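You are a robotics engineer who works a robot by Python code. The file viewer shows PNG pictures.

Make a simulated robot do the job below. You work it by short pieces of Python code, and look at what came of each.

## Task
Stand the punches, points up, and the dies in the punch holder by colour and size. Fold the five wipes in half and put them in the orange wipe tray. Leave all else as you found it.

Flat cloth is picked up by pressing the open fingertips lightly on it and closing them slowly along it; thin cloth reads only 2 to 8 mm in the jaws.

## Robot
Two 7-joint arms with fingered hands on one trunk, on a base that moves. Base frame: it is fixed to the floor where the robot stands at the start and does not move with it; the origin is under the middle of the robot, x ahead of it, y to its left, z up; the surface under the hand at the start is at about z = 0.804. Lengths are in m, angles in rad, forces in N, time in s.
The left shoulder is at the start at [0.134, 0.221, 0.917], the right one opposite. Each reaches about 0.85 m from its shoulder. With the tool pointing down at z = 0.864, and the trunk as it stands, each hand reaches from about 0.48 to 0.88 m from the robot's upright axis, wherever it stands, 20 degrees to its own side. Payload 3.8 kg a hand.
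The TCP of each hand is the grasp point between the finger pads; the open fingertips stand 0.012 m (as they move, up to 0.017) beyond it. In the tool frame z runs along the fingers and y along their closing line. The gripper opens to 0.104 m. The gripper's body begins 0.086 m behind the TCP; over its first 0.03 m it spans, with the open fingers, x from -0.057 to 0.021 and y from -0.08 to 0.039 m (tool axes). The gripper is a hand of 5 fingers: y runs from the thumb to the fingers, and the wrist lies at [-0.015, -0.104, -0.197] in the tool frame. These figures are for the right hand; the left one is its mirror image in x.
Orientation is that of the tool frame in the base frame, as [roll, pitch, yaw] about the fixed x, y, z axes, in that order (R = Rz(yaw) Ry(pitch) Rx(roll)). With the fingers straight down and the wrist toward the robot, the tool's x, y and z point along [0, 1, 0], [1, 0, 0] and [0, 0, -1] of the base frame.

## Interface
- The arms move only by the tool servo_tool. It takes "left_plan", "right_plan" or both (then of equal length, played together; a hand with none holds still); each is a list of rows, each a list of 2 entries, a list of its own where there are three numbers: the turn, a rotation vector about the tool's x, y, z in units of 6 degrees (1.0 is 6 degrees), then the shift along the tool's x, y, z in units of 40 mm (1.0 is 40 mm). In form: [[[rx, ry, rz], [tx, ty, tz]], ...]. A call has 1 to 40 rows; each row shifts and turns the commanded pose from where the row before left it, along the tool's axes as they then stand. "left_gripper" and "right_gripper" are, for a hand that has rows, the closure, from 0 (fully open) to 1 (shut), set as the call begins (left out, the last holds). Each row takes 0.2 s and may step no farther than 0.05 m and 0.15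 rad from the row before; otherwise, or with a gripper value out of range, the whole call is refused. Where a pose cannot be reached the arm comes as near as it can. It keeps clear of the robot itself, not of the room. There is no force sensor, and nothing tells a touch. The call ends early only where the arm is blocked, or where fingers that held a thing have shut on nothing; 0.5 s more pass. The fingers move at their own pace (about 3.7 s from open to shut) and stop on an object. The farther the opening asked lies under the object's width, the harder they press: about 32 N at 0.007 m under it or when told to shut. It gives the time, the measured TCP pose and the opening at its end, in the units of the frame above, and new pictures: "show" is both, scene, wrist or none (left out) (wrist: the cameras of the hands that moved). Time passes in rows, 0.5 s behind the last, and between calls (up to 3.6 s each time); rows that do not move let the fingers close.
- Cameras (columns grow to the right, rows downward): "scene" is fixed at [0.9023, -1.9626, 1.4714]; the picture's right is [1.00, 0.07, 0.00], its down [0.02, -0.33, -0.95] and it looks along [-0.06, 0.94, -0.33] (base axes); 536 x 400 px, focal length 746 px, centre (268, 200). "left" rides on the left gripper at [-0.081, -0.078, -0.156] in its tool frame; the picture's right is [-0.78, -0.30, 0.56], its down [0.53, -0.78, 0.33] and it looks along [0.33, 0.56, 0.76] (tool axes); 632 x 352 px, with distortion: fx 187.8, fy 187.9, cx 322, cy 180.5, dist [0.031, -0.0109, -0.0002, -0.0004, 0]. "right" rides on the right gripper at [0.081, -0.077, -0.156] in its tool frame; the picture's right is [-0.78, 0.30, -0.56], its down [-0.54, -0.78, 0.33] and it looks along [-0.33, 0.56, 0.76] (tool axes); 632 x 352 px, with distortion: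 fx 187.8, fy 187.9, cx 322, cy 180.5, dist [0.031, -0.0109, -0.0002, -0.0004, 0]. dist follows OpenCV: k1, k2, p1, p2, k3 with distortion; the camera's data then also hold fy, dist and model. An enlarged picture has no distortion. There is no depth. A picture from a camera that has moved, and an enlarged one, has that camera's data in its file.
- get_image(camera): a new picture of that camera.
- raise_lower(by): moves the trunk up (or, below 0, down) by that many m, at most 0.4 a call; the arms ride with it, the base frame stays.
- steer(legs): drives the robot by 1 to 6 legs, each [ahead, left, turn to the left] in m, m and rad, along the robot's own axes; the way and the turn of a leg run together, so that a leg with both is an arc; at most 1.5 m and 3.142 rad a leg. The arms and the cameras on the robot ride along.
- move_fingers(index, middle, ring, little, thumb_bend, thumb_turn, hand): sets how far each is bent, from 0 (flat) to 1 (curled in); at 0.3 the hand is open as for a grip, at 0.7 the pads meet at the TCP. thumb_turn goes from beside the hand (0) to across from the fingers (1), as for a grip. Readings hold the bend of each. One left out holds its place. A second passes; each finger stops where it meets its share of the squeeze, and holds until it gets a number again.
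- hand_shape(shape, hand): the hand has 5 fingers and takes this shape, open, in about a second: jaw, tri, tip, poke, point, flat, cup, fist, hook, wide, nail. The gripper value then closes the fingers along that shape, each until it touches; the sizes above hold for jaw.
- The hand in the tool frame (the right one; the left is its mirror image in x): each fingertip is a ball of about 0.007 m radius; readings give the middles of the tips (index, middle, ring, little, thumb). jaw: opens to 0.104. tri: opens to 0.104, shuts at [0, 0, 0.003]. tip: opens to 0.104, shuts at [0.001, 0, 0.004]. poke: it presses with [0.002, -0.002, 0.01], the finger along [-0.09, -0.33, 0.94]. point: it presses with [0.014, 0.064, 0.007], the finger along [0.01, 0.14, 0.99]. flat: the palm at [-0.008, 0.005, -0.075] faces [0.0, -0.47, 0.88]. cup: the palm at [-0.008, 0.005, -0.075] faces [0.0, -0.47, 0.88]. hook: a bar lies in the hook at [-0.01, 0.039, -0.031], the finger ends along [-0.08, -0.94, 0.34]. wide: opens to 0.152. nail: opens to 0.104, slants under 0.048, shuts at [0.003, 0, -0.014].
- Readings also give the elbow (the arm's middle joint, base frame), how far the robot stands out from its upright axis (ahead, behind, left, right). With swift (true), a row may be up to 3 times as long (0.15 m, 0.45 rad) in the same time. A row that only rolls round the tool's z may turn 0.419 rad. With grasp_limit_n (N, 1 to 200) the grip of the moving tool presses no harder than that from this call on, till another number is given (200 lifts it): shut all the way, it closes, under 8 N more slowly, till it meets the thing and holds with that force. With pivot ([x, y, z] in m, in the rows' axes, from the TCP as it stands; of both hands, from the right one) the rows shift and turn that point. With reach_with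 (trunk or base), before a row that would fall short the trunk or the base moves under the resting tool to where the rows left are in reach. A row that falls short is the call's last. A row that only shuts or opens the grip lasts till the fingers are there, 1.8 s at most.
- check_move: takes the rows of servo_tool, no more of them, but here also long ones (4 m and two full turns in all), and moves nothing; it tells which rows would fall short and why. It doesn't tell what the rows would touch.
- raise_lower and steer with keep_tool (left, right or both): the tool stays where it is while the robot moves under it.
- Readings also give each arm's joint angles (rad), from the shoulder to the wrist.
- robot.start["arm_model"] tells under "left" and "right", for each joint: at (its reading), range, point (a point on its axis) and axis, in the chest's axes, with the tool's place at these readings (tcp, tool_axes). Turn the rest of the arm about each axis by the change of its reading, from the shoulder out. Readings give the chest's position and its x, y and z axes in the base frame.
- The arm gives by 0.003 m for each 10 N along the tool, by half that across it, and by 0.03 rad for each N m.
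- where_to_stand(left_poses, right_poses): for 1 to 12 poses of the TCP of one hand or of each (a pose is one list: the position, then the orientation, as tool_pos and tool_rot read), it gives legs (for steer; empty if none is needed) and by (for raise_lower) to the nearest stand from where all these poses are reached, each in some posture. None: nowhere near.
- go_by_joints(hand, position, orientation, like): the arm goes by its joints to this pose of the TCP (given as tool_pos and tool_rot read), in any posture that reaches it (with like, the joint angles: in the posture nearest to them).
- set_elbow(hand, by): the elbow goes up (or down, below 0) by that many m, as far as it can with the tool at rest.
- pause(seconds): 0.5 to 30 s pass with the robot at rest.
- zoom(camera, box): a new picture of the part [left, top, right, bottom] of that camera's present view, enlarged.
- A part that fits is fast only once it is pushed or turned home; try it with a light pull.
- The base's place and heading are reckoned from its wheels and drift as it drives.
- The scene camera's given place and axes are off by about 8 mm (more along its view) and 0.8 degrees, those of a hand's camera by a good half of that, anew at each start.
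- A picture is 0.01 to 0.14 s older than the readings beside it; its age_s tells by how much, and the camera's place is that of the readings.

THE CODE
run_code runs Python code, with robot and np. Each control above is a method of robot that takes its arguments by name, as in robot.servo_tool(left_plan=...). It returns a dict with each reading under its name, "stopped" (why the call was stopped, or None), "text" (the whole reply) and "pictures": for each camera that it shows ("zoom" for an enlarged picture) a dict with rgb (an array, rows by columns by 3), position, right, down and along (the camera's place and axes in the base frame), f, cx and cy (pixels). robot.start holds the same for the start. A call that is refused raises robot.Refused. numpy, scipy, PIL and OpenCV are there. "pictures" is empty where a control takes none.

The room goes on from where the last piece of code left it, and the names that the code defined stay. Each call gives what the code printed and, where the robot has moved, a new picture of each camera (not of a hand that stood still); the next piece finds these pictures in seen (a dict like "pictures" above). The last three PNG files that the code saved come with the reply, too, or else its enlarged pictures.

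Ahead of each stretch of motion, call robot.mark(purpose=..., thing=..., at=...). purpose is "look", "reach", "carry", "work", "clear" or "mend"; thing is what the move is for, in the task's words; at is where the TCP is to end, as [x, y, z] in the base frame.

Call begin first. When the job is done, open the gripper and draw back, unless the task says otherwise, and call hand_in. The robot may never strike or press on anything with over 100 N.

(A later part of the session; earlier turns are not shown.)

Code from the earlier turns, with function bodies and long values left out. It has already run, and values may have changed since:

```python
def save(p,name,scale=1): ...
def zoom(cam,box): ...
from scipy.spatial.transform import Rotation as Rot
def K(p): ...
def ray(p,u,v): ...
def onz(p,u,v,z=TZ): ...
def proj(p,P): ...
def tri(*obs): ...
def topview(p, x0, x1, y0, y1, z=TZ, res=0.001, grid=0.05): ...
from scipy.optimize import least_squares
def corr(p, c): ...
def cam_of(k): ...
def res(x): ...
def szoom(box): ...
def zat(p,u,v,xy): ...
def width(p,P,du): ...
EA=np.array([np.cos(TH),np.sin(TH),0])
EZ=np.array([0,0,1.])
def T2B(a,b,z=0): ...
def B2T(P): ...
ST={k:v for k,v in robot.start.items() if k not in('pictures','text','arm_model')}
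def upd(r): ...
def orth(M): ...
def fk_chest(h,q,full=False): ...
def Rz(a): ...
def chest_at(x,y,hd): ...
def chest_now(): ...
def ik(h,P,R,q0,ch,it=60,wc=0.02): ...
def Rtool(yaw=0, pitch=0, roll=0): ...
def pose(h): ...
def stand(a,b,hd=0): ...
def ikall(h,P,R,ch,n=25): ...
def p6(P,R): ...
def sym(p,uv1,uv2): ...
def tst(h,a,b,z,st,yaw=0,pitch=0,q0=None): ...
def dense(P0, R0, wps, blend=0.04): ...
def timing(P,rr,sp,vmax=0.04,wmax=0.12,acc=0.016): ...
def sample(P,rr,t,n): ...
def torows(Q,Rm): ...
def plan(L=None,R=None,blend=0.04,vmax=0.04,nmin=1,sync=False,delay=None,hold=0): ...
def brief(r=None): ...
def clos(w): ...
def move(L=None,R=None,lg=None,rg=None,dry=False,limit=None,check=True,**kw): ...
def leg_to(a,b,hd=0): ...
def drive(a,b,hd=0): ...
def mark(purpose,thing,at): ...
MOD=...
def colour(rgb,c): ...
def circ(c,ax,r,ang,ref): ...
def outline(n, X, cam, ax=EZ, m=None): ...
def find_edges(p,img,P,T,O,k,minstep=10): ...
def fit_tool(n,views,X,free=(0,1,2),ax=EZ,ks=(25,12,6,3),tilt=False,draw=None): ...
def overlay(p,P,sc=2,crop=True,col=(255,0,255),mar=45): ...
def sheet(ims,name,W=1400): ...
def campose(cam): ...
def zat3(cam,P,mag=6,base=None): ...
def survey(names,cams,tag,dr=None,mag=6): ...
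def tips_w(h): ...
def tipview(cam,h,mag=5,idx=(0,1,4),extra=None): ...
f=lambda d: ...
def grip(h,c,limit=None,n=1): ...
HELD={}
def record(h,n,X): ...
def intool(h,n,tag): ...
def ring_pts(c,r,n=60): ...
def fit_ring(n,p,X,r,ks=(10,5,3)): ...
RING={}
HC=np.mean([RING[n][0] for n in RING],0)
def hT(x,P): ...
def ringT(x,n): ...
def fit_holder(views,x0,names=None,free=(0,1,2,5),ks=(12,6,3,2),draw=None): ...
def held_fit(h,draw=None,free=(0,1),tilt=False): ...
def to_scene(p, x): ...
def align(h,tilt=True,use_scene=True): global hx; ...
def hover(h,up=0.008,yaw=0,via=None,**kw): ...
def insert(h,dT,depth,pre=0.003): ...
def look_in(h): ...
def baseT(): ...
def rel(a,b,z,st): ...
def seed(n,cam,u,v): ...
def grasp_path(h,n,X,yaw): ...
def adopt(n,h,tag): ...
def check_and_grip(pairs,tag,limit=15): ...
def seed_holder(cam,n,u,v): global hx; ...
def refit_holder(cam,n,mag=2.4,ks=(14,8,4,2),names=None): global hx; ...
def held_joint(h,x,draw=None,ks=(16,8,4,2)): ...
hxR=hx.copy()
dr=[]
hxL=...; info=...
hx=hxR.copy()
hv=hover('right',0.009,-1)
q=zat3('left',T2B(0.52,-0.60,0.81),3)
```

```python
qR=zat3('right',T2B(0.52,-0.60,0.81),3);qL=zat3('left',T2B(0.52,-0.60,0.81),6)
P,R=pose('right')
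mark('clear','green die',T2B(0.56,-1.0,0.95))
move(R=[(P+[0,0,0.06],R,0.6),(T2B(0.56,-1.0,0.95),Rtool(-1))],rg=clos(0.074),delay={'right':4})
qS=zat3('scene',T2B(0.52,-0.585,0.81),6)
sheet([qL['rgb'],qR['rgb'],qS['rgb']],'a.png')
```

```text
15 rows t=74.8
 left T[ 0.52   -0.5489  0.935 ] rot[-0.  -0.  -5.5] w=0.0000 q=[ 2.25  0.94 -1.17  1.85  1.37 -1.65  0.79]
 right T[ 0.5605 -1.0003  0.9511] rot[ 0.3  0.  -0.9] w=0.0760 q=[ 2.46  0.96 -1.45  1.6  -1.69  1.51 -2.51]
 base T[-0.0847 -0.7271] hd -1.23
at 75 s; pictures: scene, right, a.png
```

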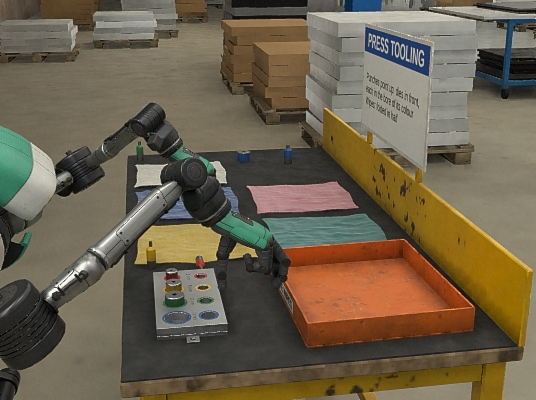

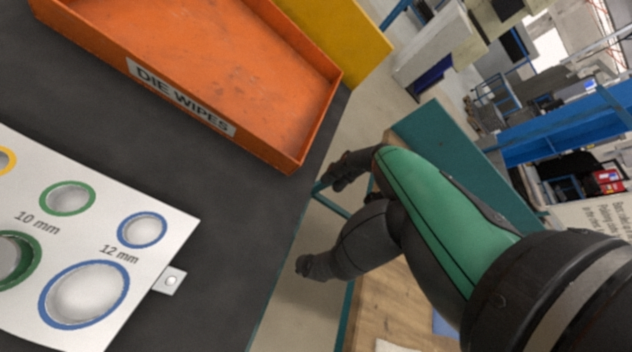

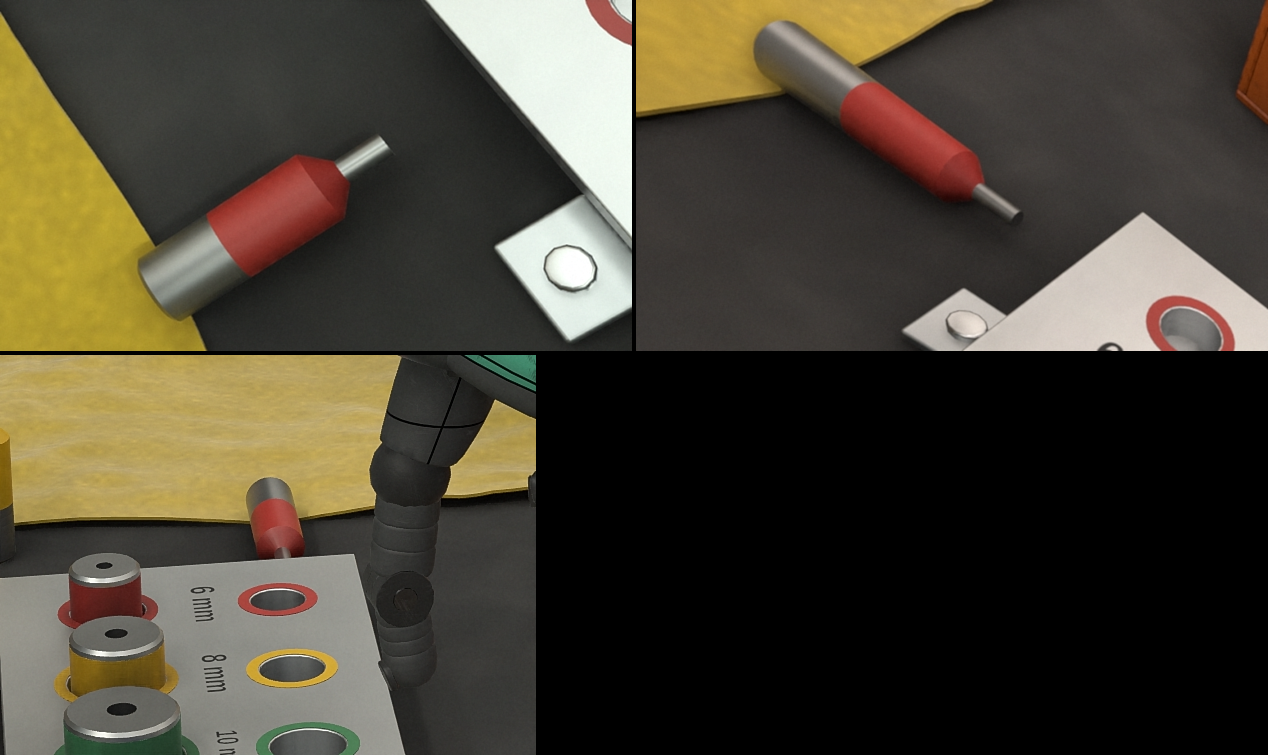

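```python
hxR=hx.copy()
vL=to_scene(qL,hxL);vR=to_scene(qR,hxR)
tipP,e=tri((vL,386,143),(vR,1016-636,216));print('tip',B2T(tipP),e)
F0=onz(vL,163,286,0.818);ax0=tipP-F0;print('foot',B2T(F0),np.linalg.norm(ax0));ax0/=np.linalg.norm(ax0)
def side_outline(n,X,ax,cam):
    m=MOD[n];r=m['r'];v=cam-X;dh=np.linalg.norm(v-ax*(v@ax));al=np.arccos(r/dh);an=np.linspace(-al,al,30)*0.9
    p,t,rad=circ(X+ax*m['z0'],ax,r,an,v);P=[p];T=[t];O=[np.tile(-ax,(30,1))]
    for s in(-1,1):
        p,t,rad=circ(X,ax,r,np.array([s*al]),v);zs=np.linspace(m['z0']+.002,m['z1']-.002,25)
        P.append(p+np.outer(zs,ax));T.append(np.tile(ax,(25,1)));O.append(np.tile(rad,(25,1)))
    return np.vstack(P),np.vstack(T),np.vstack(O)
def fit_any(n,views,X,ax,ks=(14,8,4,2),draw=None):
    ims=[colour(p['rgb'],n[0]) for p in views];X=np.array(X);ax=np.array(ax)
    for k in ks:
        E=[find_edges(p,im,*side_outline(n,X,ax,p['position']),k) for p,im in zip(views,ims)]
        app=lambda x:(X+x[:3],Rot.from_rotvec(x[3:]*30).apply(ax))
        f=lambda x:np.concatenate([((proj(p,side_outline(n,*app(x),p['position'])[0])-e)*nn).sum(1)[ok] for p,(e,nn,ok) in zip(views,E)]+[x[3:]*100])
        s=least_squares(f,np.zeros(6),loss='cauchy',f_scale=max(.7,k/6),x_scale=1e-3);X,ax=app(s.x)
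    if draw is not None:
        for p in views: draw.append(overlay(p,side_outline(n,X,ax,p['position'])[0]))
    return X,ax,np.median(np.abs(s.fun))
dr=[];Fs,axs_,e=fit_any('rpunch',[vL,vR,qS],tipP-ax0*0.0652,ax0,draw=dr);print(B2T(Fs),B2T(axs_),e,'grip pt',B2T(Fs+axs_*0.039));sheet(dr,'a.png')
Fo=hT(hxL,Fs)[0];axo=Rot.from_rotvec(hxL[3:]).apply(axs_);print('odom',B2T(Fo),B2T(axo),B2T(Fo+axo*0.039))
ch=chest_now();qn=ST['left_joint angles']
for roll in(-45,-35,-25,0,25,45,55):
    for nm,P in(('pick',Fo+axo*0.039),('bore',hT(hxL,RING['rpunch'][0])[0]+[0,0,0.03])):
        R=Rtool(-3,0,roll);q,e,m,el=ik('left',P,R,qn,ch);print(roll,nm,B2T(R[:,2]).round(2),round(e,3),round(m,2),q.round(2),B2T(el).round(2))
```

```text
tip [ 0.5241 -0.6034  0.8138] [0.0005, 0.0005]
foot [ 0.523  -0.5418  0.818 ] 0.06179077181368613
[ 0.5238 -0.5384  0.8142] [ 0.0291 -0.9968 -0.0746] 0.30314576411894034 grip pt [ 0.525  -0.5773  0.8113]
odom [ 0.5169 -0.5519  0.8146] [ 0.0077 -0.9972 -0.0746] [ 0.5172 -0.5908  0.8117]
-45 pick [-0.04 -0.71 -0.71] 0.0 0.46 [ 1.59  1.29 -1.    2.06  1.6  -0.78  0.95] [ 0.16 -0.24  0.88]
-45 bore [-0.04 -0.71 -0.71] 0.0 0.42 [ 1.74  1.05 -1.01  2.1   1.36 -0.96  1.29] [ 0.23 -0.27  0.88]
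-35 pick [-0.03 -0.57 -0.82] 0.0 0.45 [ 1.69  1.23 -1.03  2.07  1.46 -0.96  1.01] [ 0.18 -0.25  0.89]
-35 bore [-0.03 -0.57 -0.82] 0.0 0.44 [ 1.85  0.97 -1.07  2.07  1.31 -1.14  1.28] [ 0.25 -0.29  0.89]
-25 pick [-0.02 -0.42 -0.91] 0.0 0.44 [ 1.79  1.16 -1.09  2.07  1.34 -1.13  1.04] [ 0.2  -0.26  0.89]
-25 bore [-0.02 -0.42 -0.91] 0.0 0.48 [ 1.98  0.89 -1.15  2.04  1.28 -1.29  1.27] [ 0.27 -0.3   0.91]
0 pick [ 0.  0. -1.] 0.0 0.47 [ 2.08  0.95 -1.33  2.05  1.16 -1.48  1.05] [ 0.25 -0.29  0.93]
0 bore [ 0.  0. -1.] 0.0 0.44 [ 2.27  0.67 -1.41  1.93  1.25 -1.57  1.21] [ 0.3  -0.36  0.98]
25 pick [ 0.02  0.42 -0.91] 0.0 0.29 [ 2.32  0.71 -1.64  1.98  1.07 -1.72  1.03] [ 0.29 -0.35  0.98]
25 bore [ 0.02  0.42 -0.91] 0.0 0.25 [ 2.48  0.41 -1.67  1.79  1.25 -1.75  1.11] [ 0.31 -0.43  1.03]
45 pick [ 0.04  0.71 -0.71] 0.0 0.17 [ 2.46  0.49 -1.87  1.91  1.04 -1.84  1.  ] [ 0.31 -0.4   1.02]
45 bore [ 0.04  0.71 -0.71] 0.0 0.15 [ 2.58  0.19 -1.85  1.68  1.25 -1.86  1.02] [ 0.31 -0.49  1.06]
55 pick [ 0.04  0.82 -0.57] 0.0 0.12 [ 2.51  0.37 -1.98  1.87  1.04 -1.89  0.98] [ 0.32 -0.44  1.03]
55 bore [ 0.04  0.82 -0.57] 0.0 0.1 [ 2.61  0.08 -1.94  1.63  1.25 -1.91  0.96] [ 0.31 -0.52  1.06]
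at 75 s; pictures: a.png
```

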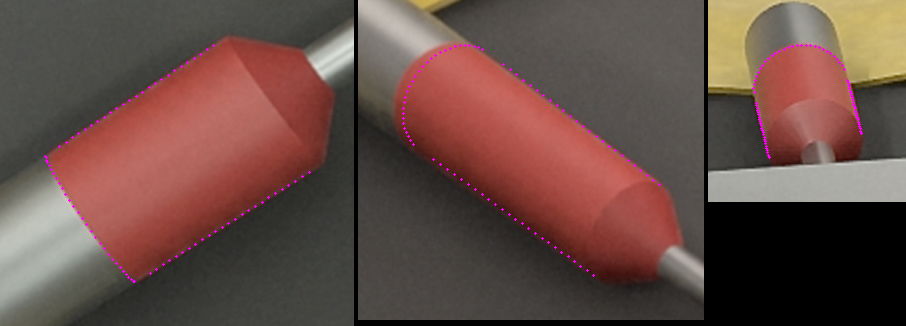

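```python
G=T2B(0.5172,-0.592,0.8135)
mark('mend','red punch',G)
r=upd(robot.hand_shape(shape='tip',hand='left'));print(ST['left_fingertips'],ST['left_bend'])
Rp=Rtool(0,0,38)
move(L=[(G+[0,0,0.032]+T2B(0,-0.004),Rp,0.8)],lg=clos(0.040),nmin=11)
print(ST['left_fingertips'])
sheet([tipview(c,'left',m,idx=(0,4)) for c,m in(('left',3),('right',4),('scene',6))],'a.png')
```

```text
[[-0.0005, 0.0566, 0.003], [0.0091, -0.0041, -0.0457], [0.0246, -0.007, -0.0558], [0.0367, -0.0075, -0.0628], [0.0007, -0.0572, 0.0014]] [0.31, 0.92, 0.96, 0.97, 0.33, 0.97]
11 rows t=78.5
 left T[ 0.5174 -0.5954  0.8444] rot[38.1 -0.2  0. ] w=0.0392 q=[ 2.47  0.52 -1.76  1.87  1.12 -1.85  1.  ]
 right T[ 0.5601 -0.9996  0.9505] rot[ 0.2 -0.1 -0.9] w=0.0760 q=[ 2.46  0.96 -1.45  1.6  -1.69  1.51 -2.51]
 base T[-0.0847 -0.7271] hd -1.23
[[0.0, 0.0267, 0.0042], [0.0085, -0.0037, -0.047], [0.0256, -0.0066, -0.0546], [0.037, -0.008, -0.0624], [-0.0002, -0.0281, 0.0031]]
at 78 s; pictures: scene, left, a.png
```

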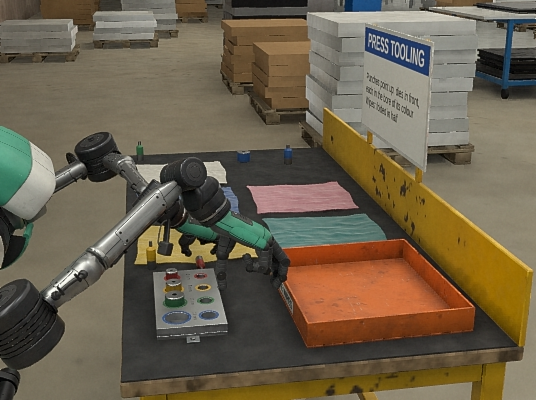

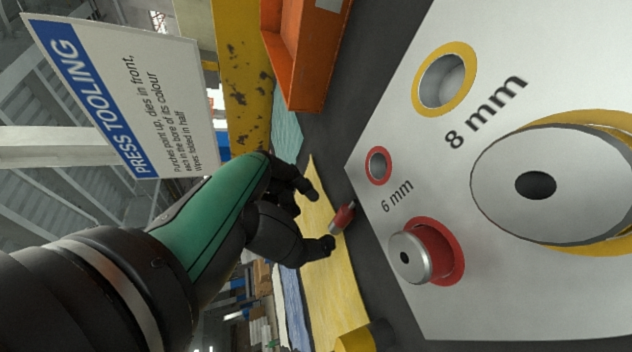

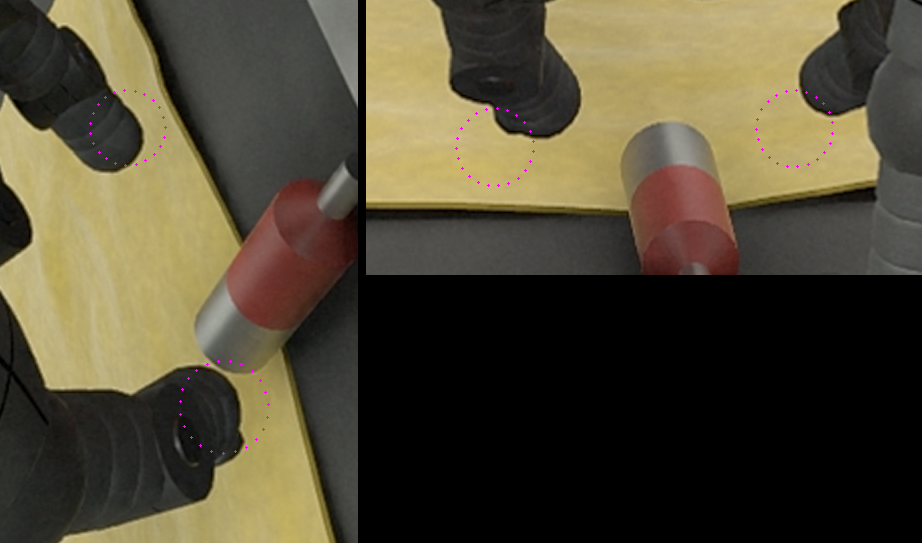

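```python
dr=[];pb=campose('left')
hxL2,info=fit_holder([zat3('left',hT(hxL,RING['rpunch'][0])[0],1.6,pb)],hxL,names=['rdie','rpunch','ypunch'],ks=(14,8,4,2),draw=dr);print(B2T(hxL2[:3]),np.degrees(hxL2[5]),info)
qL=zat3('left',pose('left')[0]-[0,0,.012],4,pb);qS=zat3('scene',T2B(0.524,-0.585,0.825),6)
vL=to_scene(qL,hxL2)
Fs2,axs2,e=fit_any('rpunch',[vL,qS],Fs,axs_,draw=dr);print(B2T(Fs2),B2T(axs2),e,'grip pt',B2T(Fs2+axs2*0.039))
sheet(dr,'a.png');save(qL,'b.png',2);save(qS,'c.png',2)
```

```text
[-0.0119 -0.0108  0.0015] -1.4217517723521902 (133, 0.32)
[ 0.5242 -0.5373  0.8121] [ 0.0235 -0.9995 -0.0192] 0.2834823181128989 grip pt [ 0.5251 -0.5763  0.8113]
at 78 s; pictures: a.png, b.png, c.png
```

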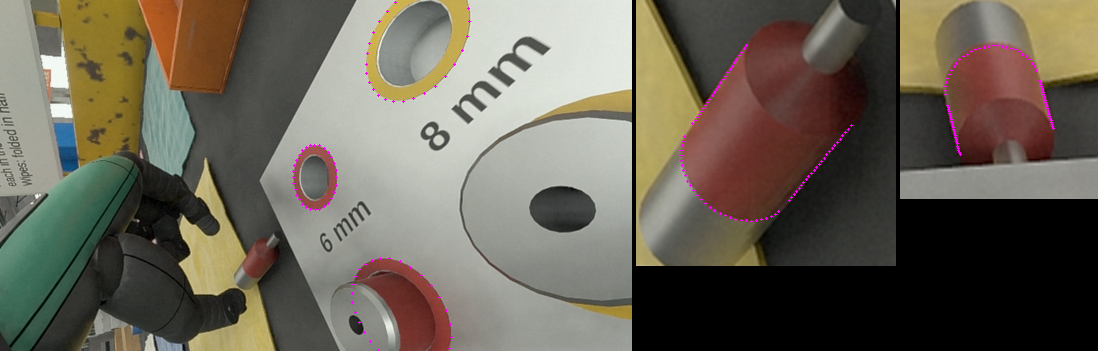

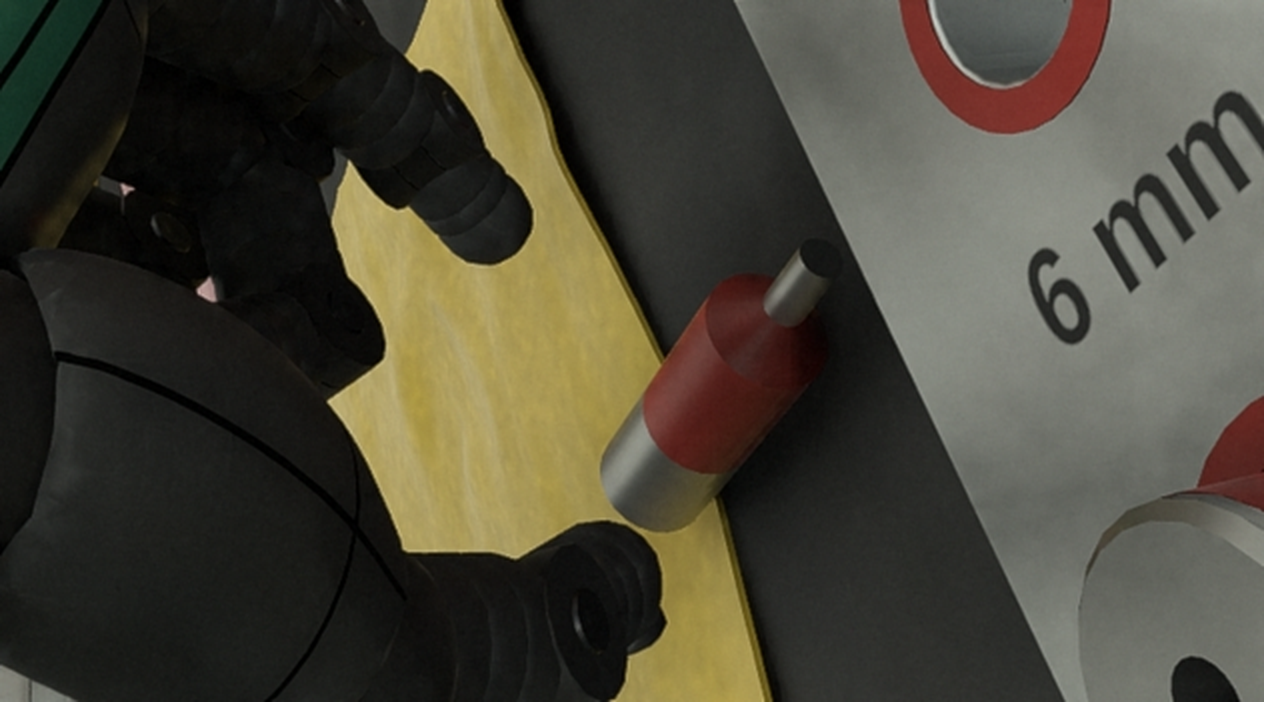

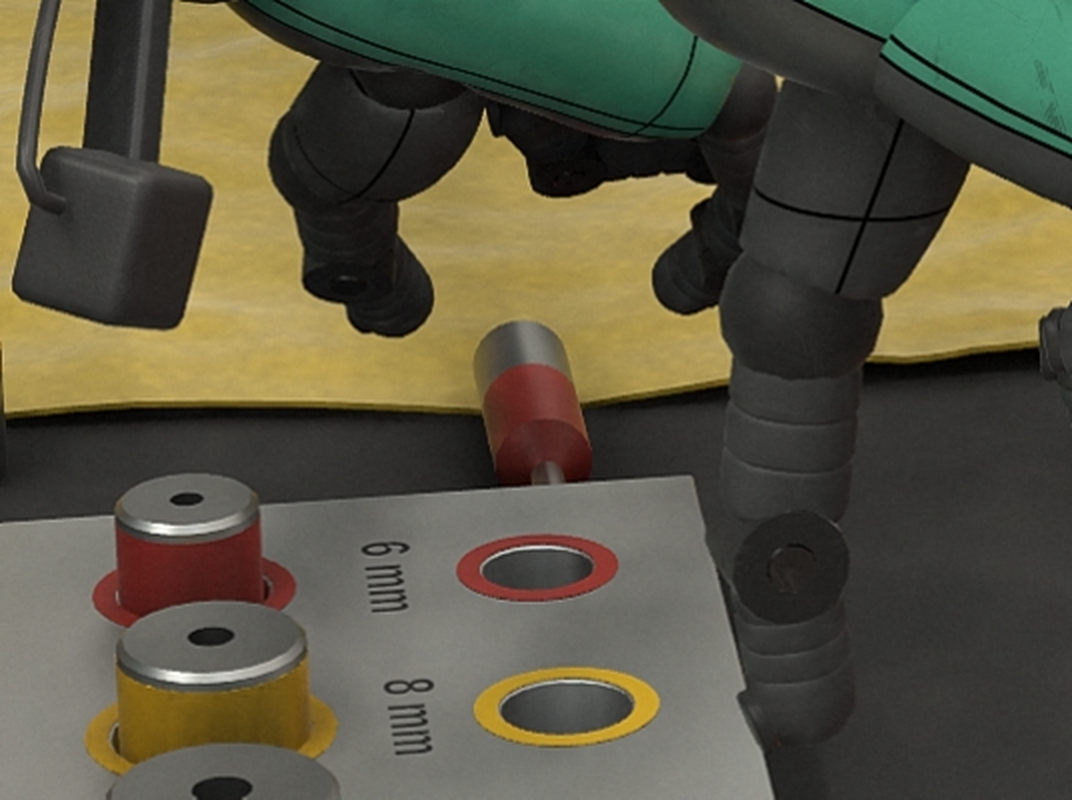

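```python
def o2s(x,P): return (np.atleast_2d(P)-HC-x[:3])@Rot.from_rotvec(x[3:6]).as_matrix()+HC
tw=o2s(hxL2,tips_w('left'))
obs=[(vL,0,(487,219)),(vL,4,(608,575)),(qS,4,(395,298)),(qS,0,(690,278))]
f=lambda d:np.r_[np.concatenate([(proj(p,tw[i]+d)[0]-np.array(o)/2)/2 for p,i,o in obs]),d/0.004]
s=least_squares(f,np.zeros(3),x_scale=1e-3);print('tip offset',B2T(s.x),s.fun.round(1))
mid=(tw[0]+tw[4])/2+s.x;gp=Fs2+axs2*0.039;print(B2T(mid),B2T(gp),B2T(gp-mid))
```

```text
tip offset [0.0021 0.0057 0.0022] [-0.8 -0.7 -1.1  1.1  0.   1.6  0.1  1.4  0.2  1.5  0.5]
[ 0.5265 -0.5757  0.8421] [ 0.5251 -0.5763  0.8113] [-0.0013 -0.0005 -0.0308]
at 78 s; pictures: none, as the robot has not moved
```

```python
P,R=pose('left')
move(L=[(P+T2B(-0.0013,-0.0005,-0.0308),Rp,0.3)],nmin=6)
qL=zat3('left',pose('left')[0],5);qS=zat3('scene',T2B(0.524,-0.585,0.825),6)
save(qL,'b.png',1.5);save(qS,'c.png',1.5)
```

```text
6 rows t=79.9
 left T[ 0.5161 -0.5966  0.8144] rot[38.1  0.2 -0.1] w=0.0392 q=[ 2.47  0.51 -1.85  1.89  1.12 -1.8   1.07]
 right T[ 0.5603 -0.9996  0.9508] rot[ 0.2 -0.1 -0.9] w=0.0760 q=[ 2.46  0.96 -1.46  1.6  -1.69  1.5  -2.51]
 base T[-0.0846 -0.7271] hd -1.23
at 80 s; pictures: scene, left, b.png, c.png
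```

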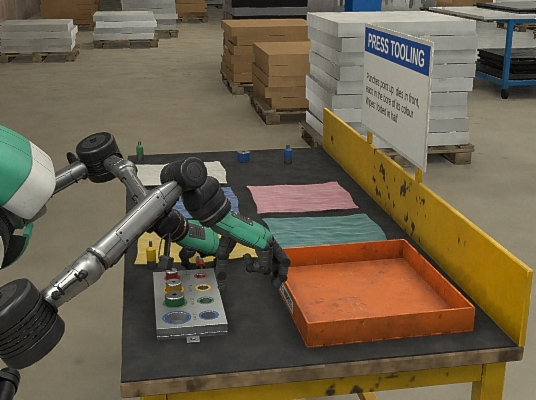

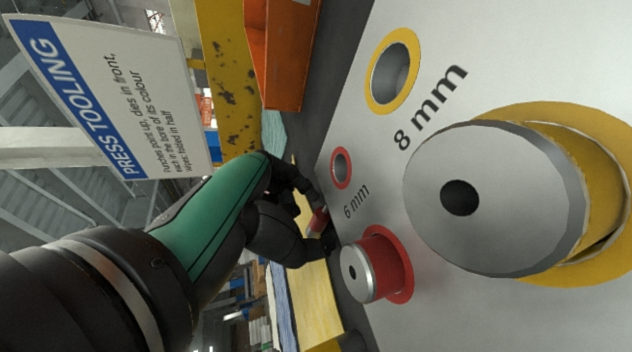

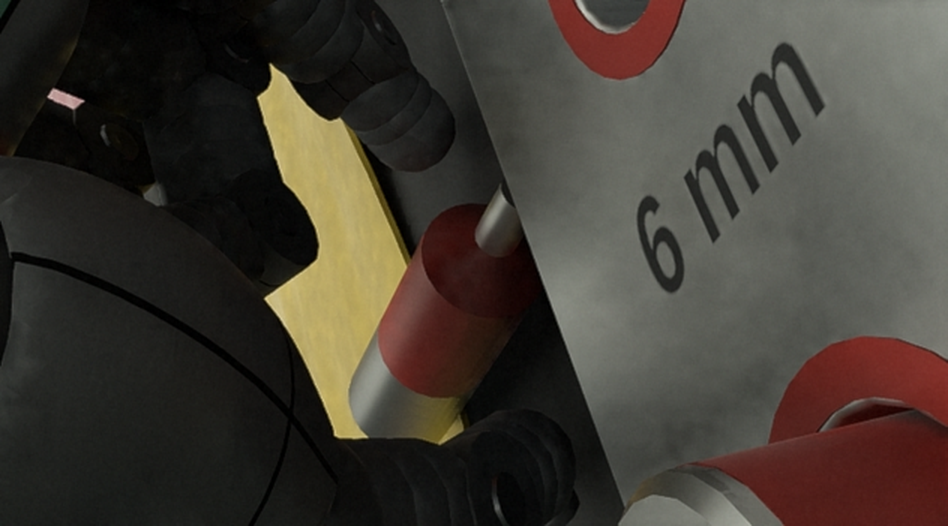

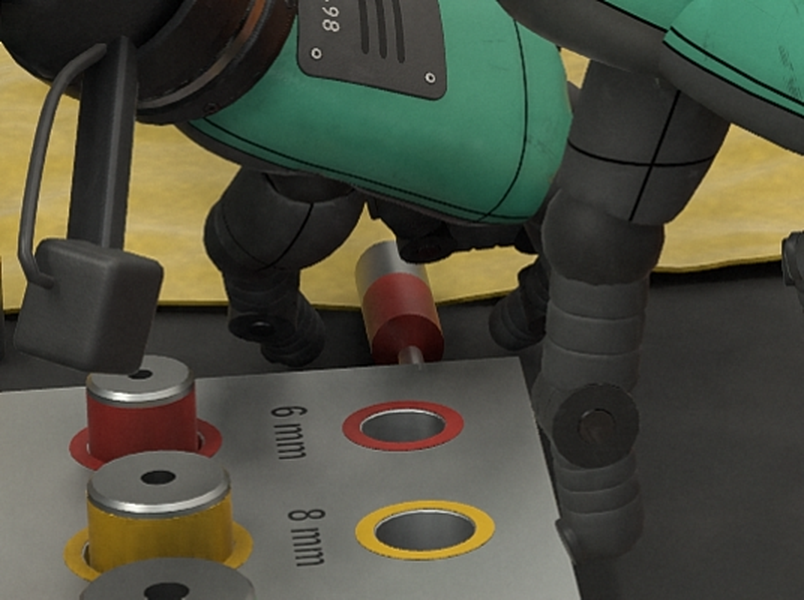

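```python
grip('left',1.0,7,n=1)
qL=zat3('left',pose('left')[0],5);qS=zat3('scene',T2B(0.524,-0.585,0.825),6)
sheet([qL['rgb'],qS['rgb']],'a.png')
```

```text
t=81.8
 left T[ 0.5162 -0.5966  0.8146] rot[38.1  0.2 -0.1] w=0.0126 q=[ 2.47  0.51 -1.85  1.89  1.12 -1.8   1.07]
 right T[ 0.5603 -0.9996  0.9508] rot[ 0.2 -0.1 -0.9] w=0.0760 q=[ 2.46  0.96 -1.46  1.6  -1.69  1.5  -2.51]
 base T[-0.0846 -0.7271] hd -1.23
[[-0.001, 0.0122, 0.0046], [0.0086, -0.0046, -0.0522], [0.0249, -0.0081, -0.0614], [0.0364, -0.0076, -0.0669], [0.0007, -0.0161, 0.0026]] [0.65, 0.96, 0.99, 1.0, 0.64, 1.0]
at 82 s; pictures: scene, left, a.png
```

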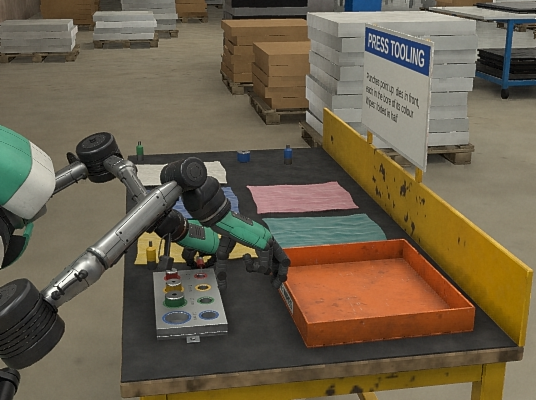

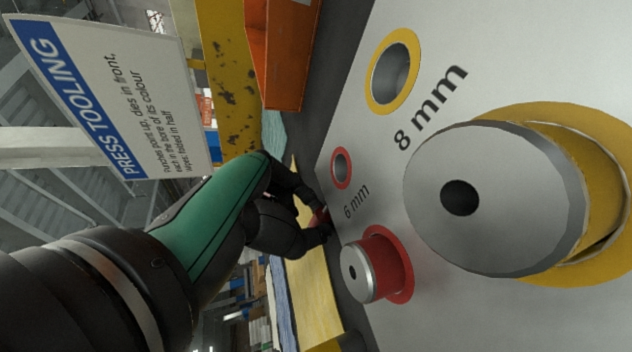

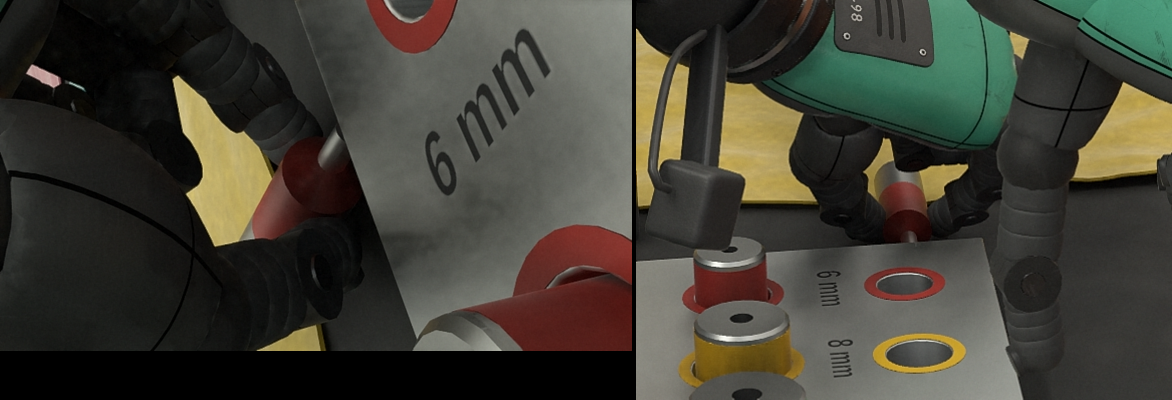

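```python
P,R=pose('left');Pgrip=P.copy()
mark('mend','red punch',hT(hxL,RING['rpunch'][0])[0]+[0,0,0.03])
move(L=[(P+[0,0,0.02],Rtool(0,0,33),0.3),(T2B(0.513,-0.615,0.882),Rtool(0,0,-15),0.8)],blend=0.01)
print(ST['left_fingertips'])
qL=zat3('left',pose('left')[0],3);qS=zat3('scene',o2s(hxL,pose('left')[0])[0],6)
sheet([qL['rgb'],qS['rgb']],'a.png')
```

```text
13 rows t=84.9
 left T[ 0.5127 -0.6149  0.8819] rot[-15.4   0.3  -0. ] w=0.0126 q=[ 2.38  1.   -1.51  2.    1.44 -1.29  1.17]
 right T[ 0.5603 -0.9998  0.9506] rot[ 0.2 -0.1 -0.9] w=0.0760 q=[ 2.46  0.97 -1.46  1.61 -1.7   1.5  -2.51]
 base T[-0.0846 -0.7271] hd -1.23
[[-0.001, 0.0122, 0.0046], [0.0078, -0.0017, -0.0582], [0.0246, -0.0032, -0.0649], [0.0367, -0.0061, -0.0716], [0.0007, -0.0161, 0.0026]]
at 85 s; pictures: scene, left, a.png
```

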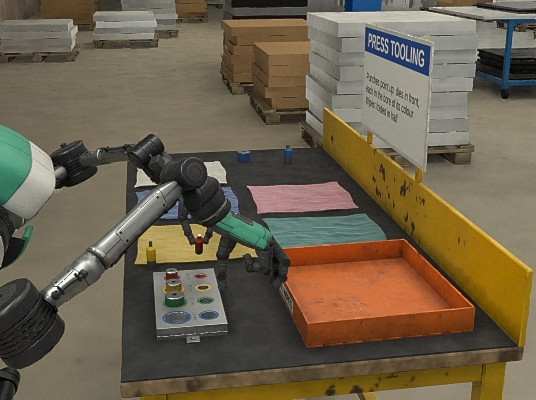

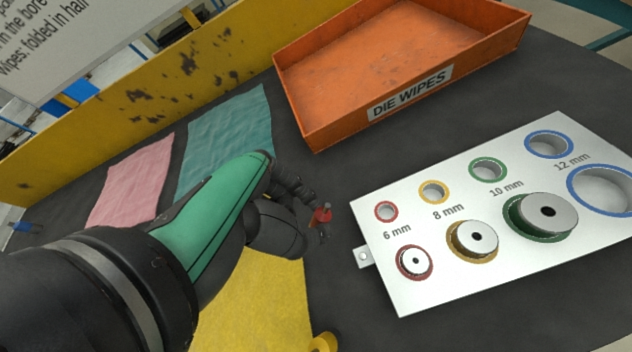

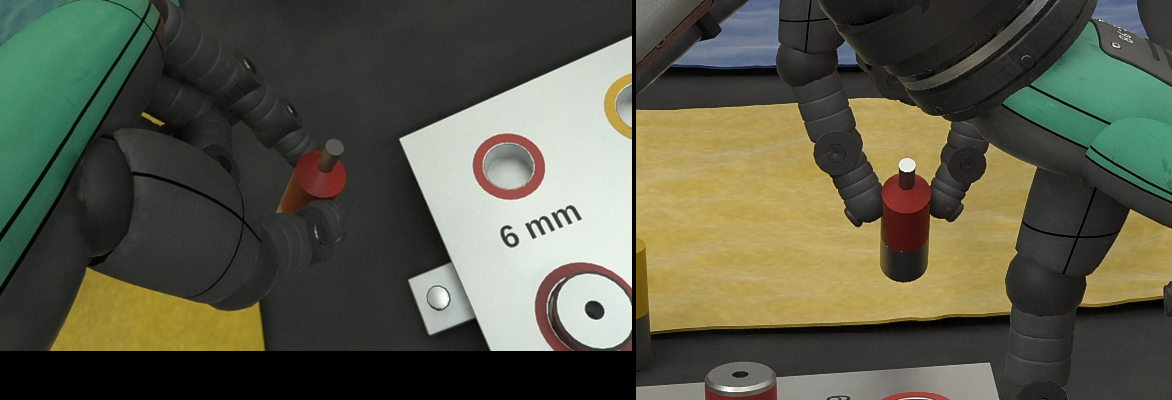

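```python
pb=campose('left');dr=[]
hxL,info=fit_holder([zat3('left',hT(hxL,RING['ypunch'][0])[0],2.2,pb)],hxL,names=['rpunch','ypunch','gpunch','bpunch','rdie'],ks=(14,8,4,2));print(B2T(hxL[:3]),np.degrees(hxL[5]),info)
qL=zat3('left',pose('left')[0],6,pb);vL=to_scene(qL,hxL)
P,R=pose('left')
ax_t=Rp.T@Rot.from_rotvec(hxL[3:]).apply(axs_)
a0=Rot.from_rotvec(-hxL[3:]).apply(R@ax_t);G0=o2s(hxL,(tips_w('left')[0]+tips_w('left')[4])/2)[0]+T2B(0.002,0.004,0.002)
print('expected axis',B2T(a0))
X1,a1,e=fit_any('rpunch',[vL,qS],G0-a0*0.039,a0,ks=(25,14,8,4,2),draw=dr);print(B2T(X1),B2T(a1),e)
X2,a2,info=fit_tool('rpunch',[vL,qS],X1,ax=a1,ks=(6,4,2),tilt=True,draw=dr);print(B2T(X2),B2T(a2),info)
sheet(dr,'a.png')
```

```text
[-0.0131 -0.0129 -0.0004] -1.3268488124068085 (275, 0.44)
expected axis [ 0.0248 -0.6539  0.7562]
[ 0.5213 -0.5785  0.8473] [ 0.0046 -0.5717  0.8204] 0.2634107128890476
[ 0.5212 -0.578   0.8473] [ 0.0061 -0.579   0.8153] (176, 0.29)
at 85 s; pictures: a.png
```

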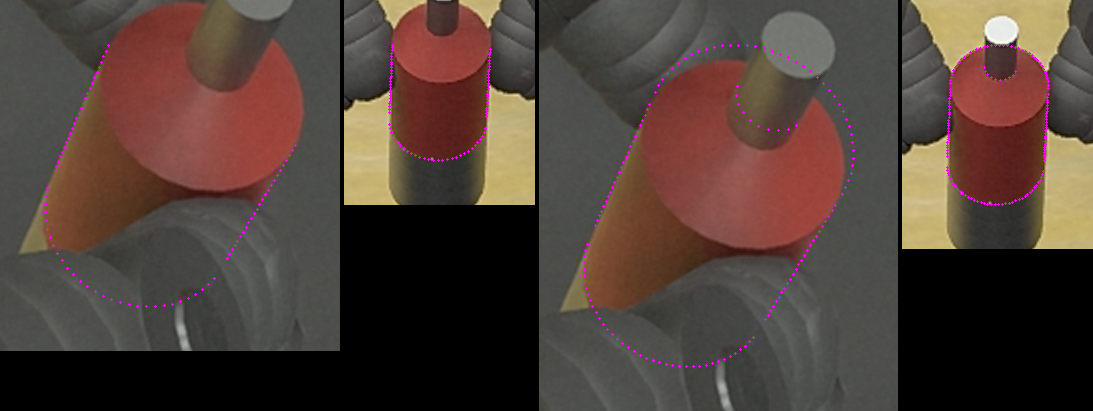

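```python
dr=[]
X2,a2,info=fit_tool('rpunch',[vL,qS],X1,ax=a1,ks=(22,16,12,8,4,2),tilt=True,draw=dr);print(B2T(X2),B2T(a2),info)
print('tip top in views',proj(vL,X2+a2*0.0652),proj(qS,X2+a2*0.0652))
dr+=[overlay(p,np.vstack([circ(X2+a2*0.0652,a2,0.003,np.linspace(0,6.28,16),EA)[0],circ(X2,a2,0.0085,np.linspace(0,6.28,30),EA)[0]])) for p in(vL,qS)]
sheet(dr,'a.png')
```

```text
[ 0.5216 -0.5779  0.8456] [-0.0147 -0.5528  0.8332] (168, 0.52)
tip top in views [[352.5944 118.1255]] [[268.7037 165.2865]]
at 85 s; pictures: a.png
```

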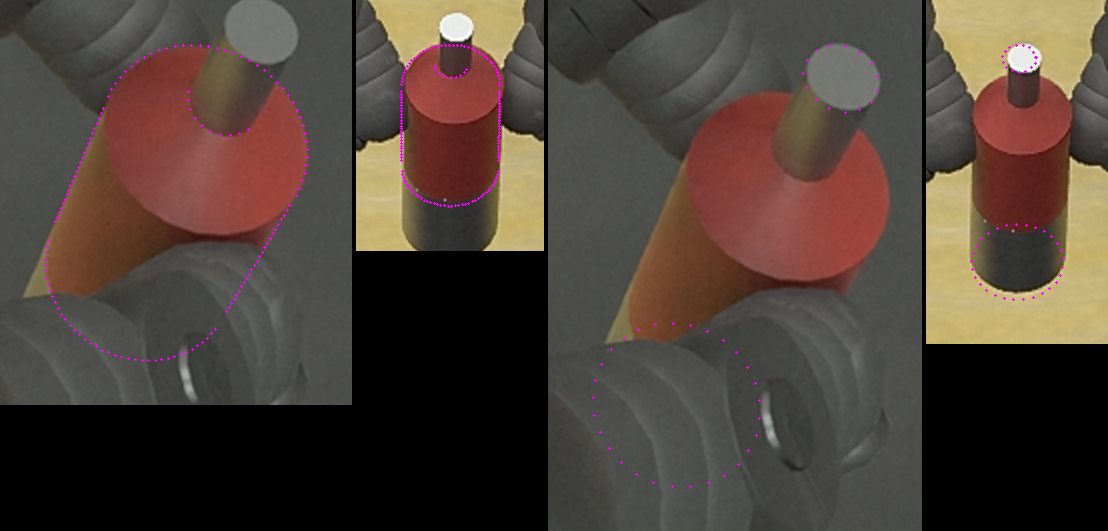

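```python
aa=T2B(0.004,-0.574,0.819);aa/=np.linalg.norm(aa);Xf=X2+a2*0.0652+T2B(0.0003,0,0)-aa*0.0652
P,R=pose('left');Xo=hT(hxL,Xf)[0];ao=Rot.from_rotvec(hxL[3:]).apply(aa)
HELD['left']=dict(n='rpunch',t=R.T@(Xo-P),ax=R.T@ao);print(HELD['left'])
def upright_R(h):
    P,R=pose(h);a=R@HELD[h]['ax'];w=np.cross(a,EZ);return Rot.from_rotvec(w/np.linalg.norm(w)*np.arcsin(np.linalg.norm(w))).as_matrix()@R
Ru=upright_R('left');B=hT(hxL,RING['rpunch'][0])[0];Pt=B+[0,0,0.011]-Ru@HELD['left']['t'];print(B2T(Pt))
move(L=[((P+Pt)/2+[0,0,0.014],Rot.from_matrix(np.array([R,Ru])).mean().as_matrix(),0.8),(Pt,Ru,0.7)])
hx=hxL.copy()
def pair_views(h,n,names=None):
    global hx,vH,vS
    pb=campose(h);dr=[]
    hx,info=fit_holder([zat3(h,hT(hx,RING[n][0])[0],2.2,pb)],hx,names=names,ks=(14,8,4,2),draw=dr);print('holder',B2T(hx[:3]),np.degrees(hx[5]),info)
    vH=to_scene(zat3(h,pose(h)[0]-[0,0,.005],5,pb),hx);vS=zat3('scene',RING[n][0]+[0,0,0.035],6)
    return dr
dr=pair_views('left','rpunch');save(vH,'b.png',2);save(vS,'c.png',2);sheet(dr,'a.png')
```

```text
{'n': 'rpunch', 't': array([ 0.0333, -0.0007,  0.0279]), 'ax': array([-0.7709, -0.0133, -0.6369])}
[ 0.5077 -0.68    0.8818]
9 rows t=87.2
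 left T[ 0.5074 -0.6792  0.8813] rot[-50.4   0.7   0. ] w=0.0115 q=[ 2.15  1.14 -1.46  2.11  1.47 -0.73  1.42]
 right T[ 0.5603 -0.9996  0.9508] rot[ 0.2 -0.1 -0.9] w=0.0760 q=[ 2.46  0.97 -1.46  1.61 -1.7   1.5  -2.51]
 base T[-0.0846 -0.7271] hd -1.23
holder [-0.0134 -0.016  -0.003 ] -1.3172971399275495 (345, 0.34)
at 87 s; pictures: scene, left, b.png, c.png, a.png
```

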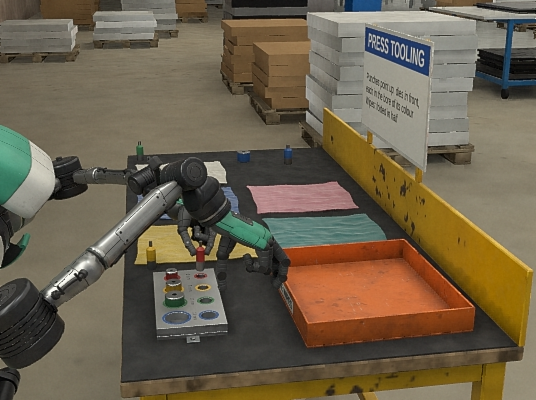

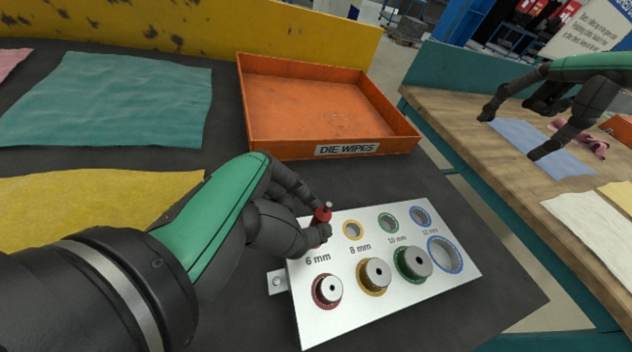

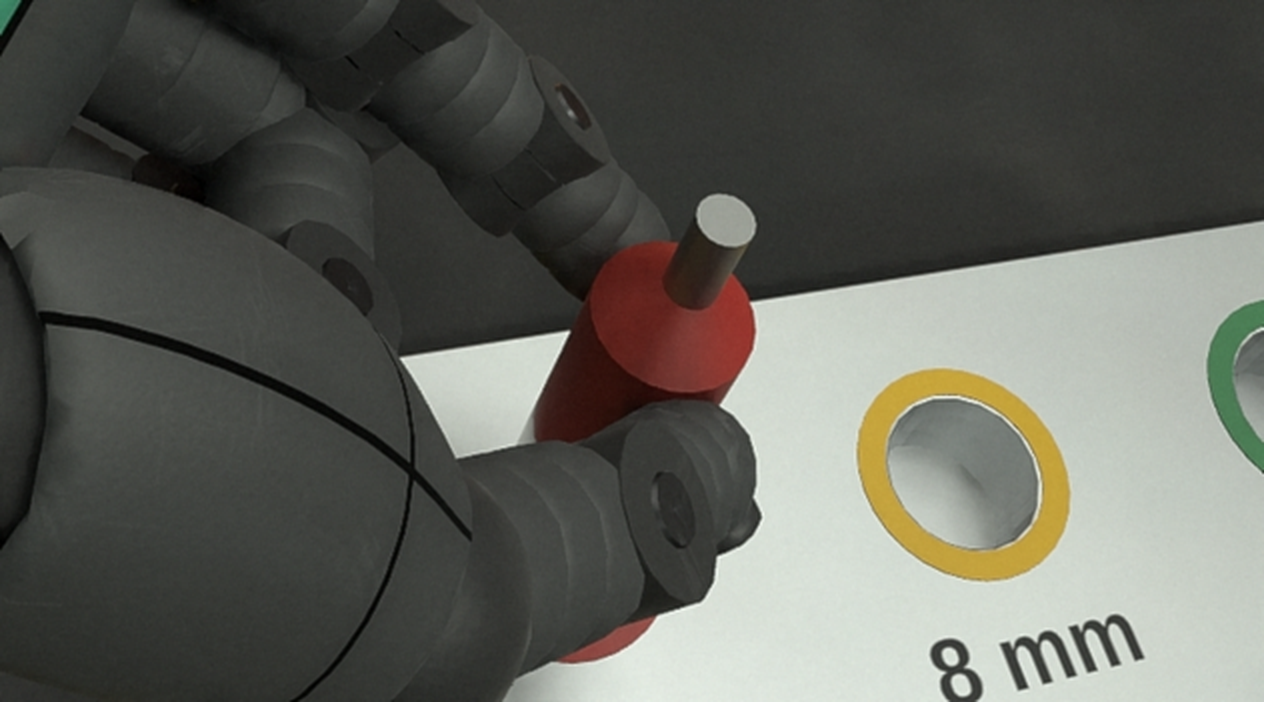

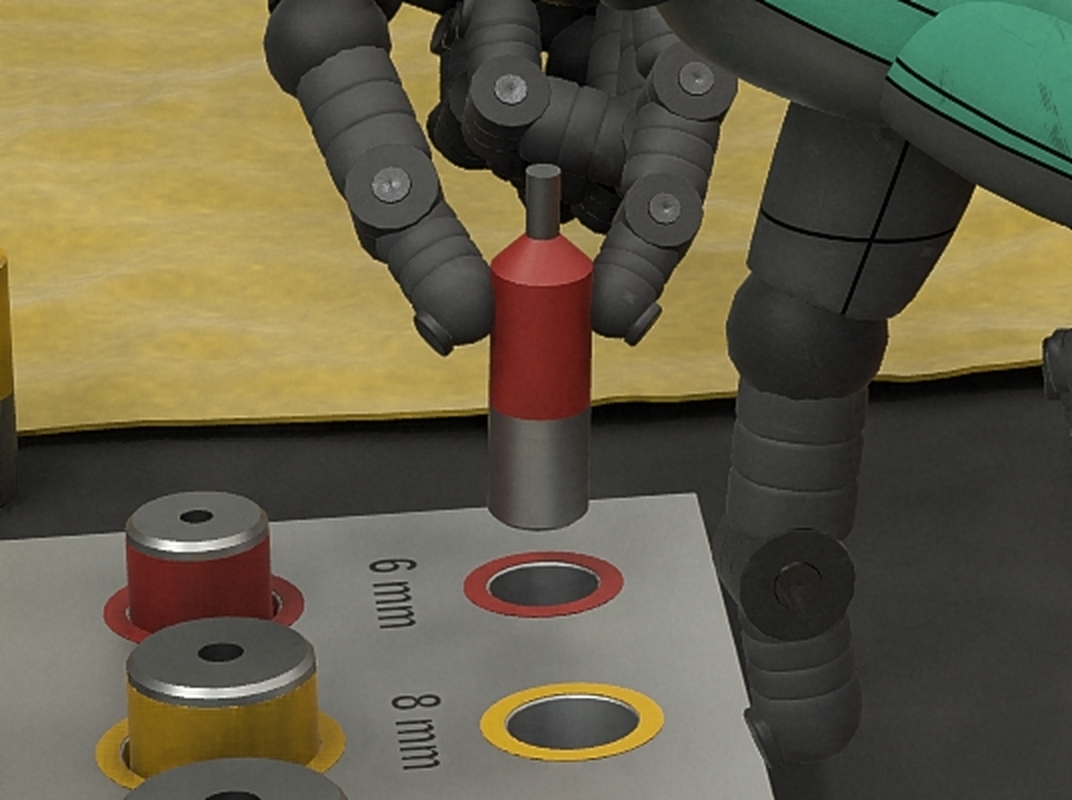

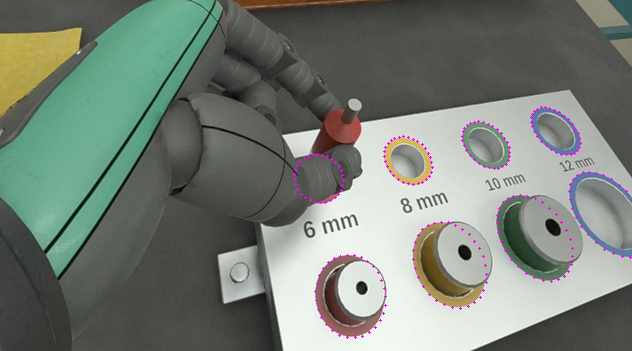

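```python
Bs=RING['rpunch'][0]
tp,e=tri((vH,726/2,220/2),(vS,543.5/2,171/2));print('tip',B2T(tp-Bs)*1000,e)
dr=[];X3,a3,info=fit_tool('rpunch',[vH,vS],tp-EZ*0.0652,ks=(12,8,4,2),tilt=True,draw=dr);print('fit foot',B2T(X3-Bs)*1000,np.degrees(B2T(a3)[:2]),info,'tip',B2T(X3+a3*.0652-Bs)*1000)
def pts_fit(x):
    X=X3+x[:3];a=Rot.from_rotvec([x[3],x[4],0]).apply(a3)
    return np.r_[proj(vH,X+a*.0652)[0]-[363,110],proj(vS,X+a*.0652)[0]-[271.75,85.5],proj(vH,X+a*.0473)[0]-[336,158.5],proj(vS,X)[0]-[269.25,254.5]]
s=least_squares(pts_fit,np.zeros(5),x_scale=[1e-3]*3+[.02]*2);print('points: foot',B2T(X3+s.x[:3]-Bs)*1000,np.degrees(B2T(Rot.from_rotvec([s.x[3],s.x[4],0]).apply(a3))[:2]),s.fun.round(1))
sheet(dr,'a.png')
```

```text
tip [ 1.7587  0.8892 77.8905] [0.0007, 0.0007]
fit foot [ 0.7567  2.149  13.0597] [-0.332 -0.528] (156, 0.73) tip [ 0.3789  1.5482 78.2558]
points: foot [-0.3838  4.1132 12.5835] [ 1.455  -2.8769] [-0.2 -0.9 -3.1  1.7 -0.4 -1.4 -0.6  0.3]
at 87 s; pictures: a.png
```

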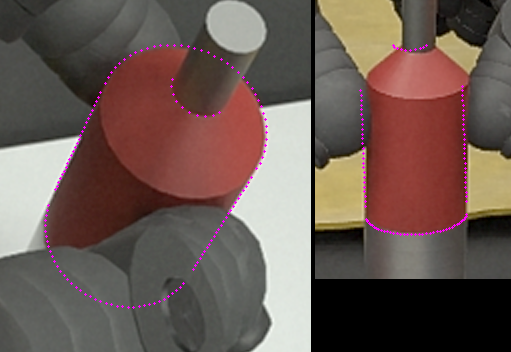

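```python
pb=campose('left');vw=[zat3('left',hT(hx,RING[n][0])[0],3.5,pb) for n in('ypunch','ydie','bdie')]
def fit_holder6(vw,x,names_open,names_full):
    # rings with a tool standing in them: only their near outer arc is used
    x=np.array(x);ims=[{c:colour(p['rgb'],c) for c in'rygb'} for p in vw]
    for k in(6,3,2):
        E=[]
        for p,im in zip(vw,ims):
            for n in names_open+names_full:
                P_,T_,O_=ringT(x,n);e,nn,ok=find_edges(p,im[n[0]],P_,T_,O_,k,minstep=18)
                if n in names_full:
                    v=p['position']-P_.mean(0);v[2]=0;ok&=(O_@v/np.linalg.norm(v))>0.0
                E.append((p,n,e,nn,ok))
        f=lambda y:np.concatenate([((proj(p,ringT(y,n)[0])-e)*nn).sum(1)[ok] for p,n,e,nn,ok in E])
        s=least_squares(f,x,loss='cauchy',f_scale=0.5,x_scale=[1e-3]*3+[.01]*3);x=s.x
    return x,(len(s.fun),round(float(np.median(np.abs(s.fun))),2))
hx6,info=fit_holder6(vw,hx,['ypunch','gpunch','bpunch','bdie','rpunch'],['rdie','ydie','gdie']);print(B2T(hx6[:3]),np.degrees(B2T(hx6[3:])),info)
vH=to_scene(zat3('left',pose('left')[0]-[0,0,.005],5,pb),hx6)
tp,e=tri((vH,726/2,220/2),(vS,543.5/2,171/2));print('tip',B2T(tp-Bs)*1000,e)
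dr=[];X3,a3,info=fit_tool('rpunch',[vH,vS],tp-EZ*0.0652,ks=(12,8,4,2),tilt=True,draw=dr);print('fit foot',B2T(X3-Bs)*1000,np.degrees(B2T(a3)[:2]),info,'tip',B2T(X3+a3*.0652-Bs)*1000)
s=least_squares(pts_fit,np.zeros(5),x_scale=[1e-3]*3+[.02]*2);print('points: foot',B2T(X3+s.x[:3]-Bs)*1000,np.degrees(B2T(Rot.from_rotvec([s.x[3],s.x[4],0]).apply(a3))[:2]),s.fun.round(1))
sheet(dr,'a.png')
```

```text
[-0.013  -0.017  -0.0048] [-0.7478  0.3066 -1.4494] (721, 0.25)
tip [ 1.8851 -0.2887 78.463 ] [0.0005, 0.0005]
fit foot [ 0.5599  2.714  13.4705] [ 0.4194 -2.3291] (167, 0.28) tip [ 1.0372  0.0636 78.6149]
points: foot [-0.3367  3.5055 13.0971] [ 1.7228 -3.3318] [-0.6 -0.4 -1.9  1.6  0.3 -1.  -0.4 -0.3]
at 87 s; pictures: a.png
```

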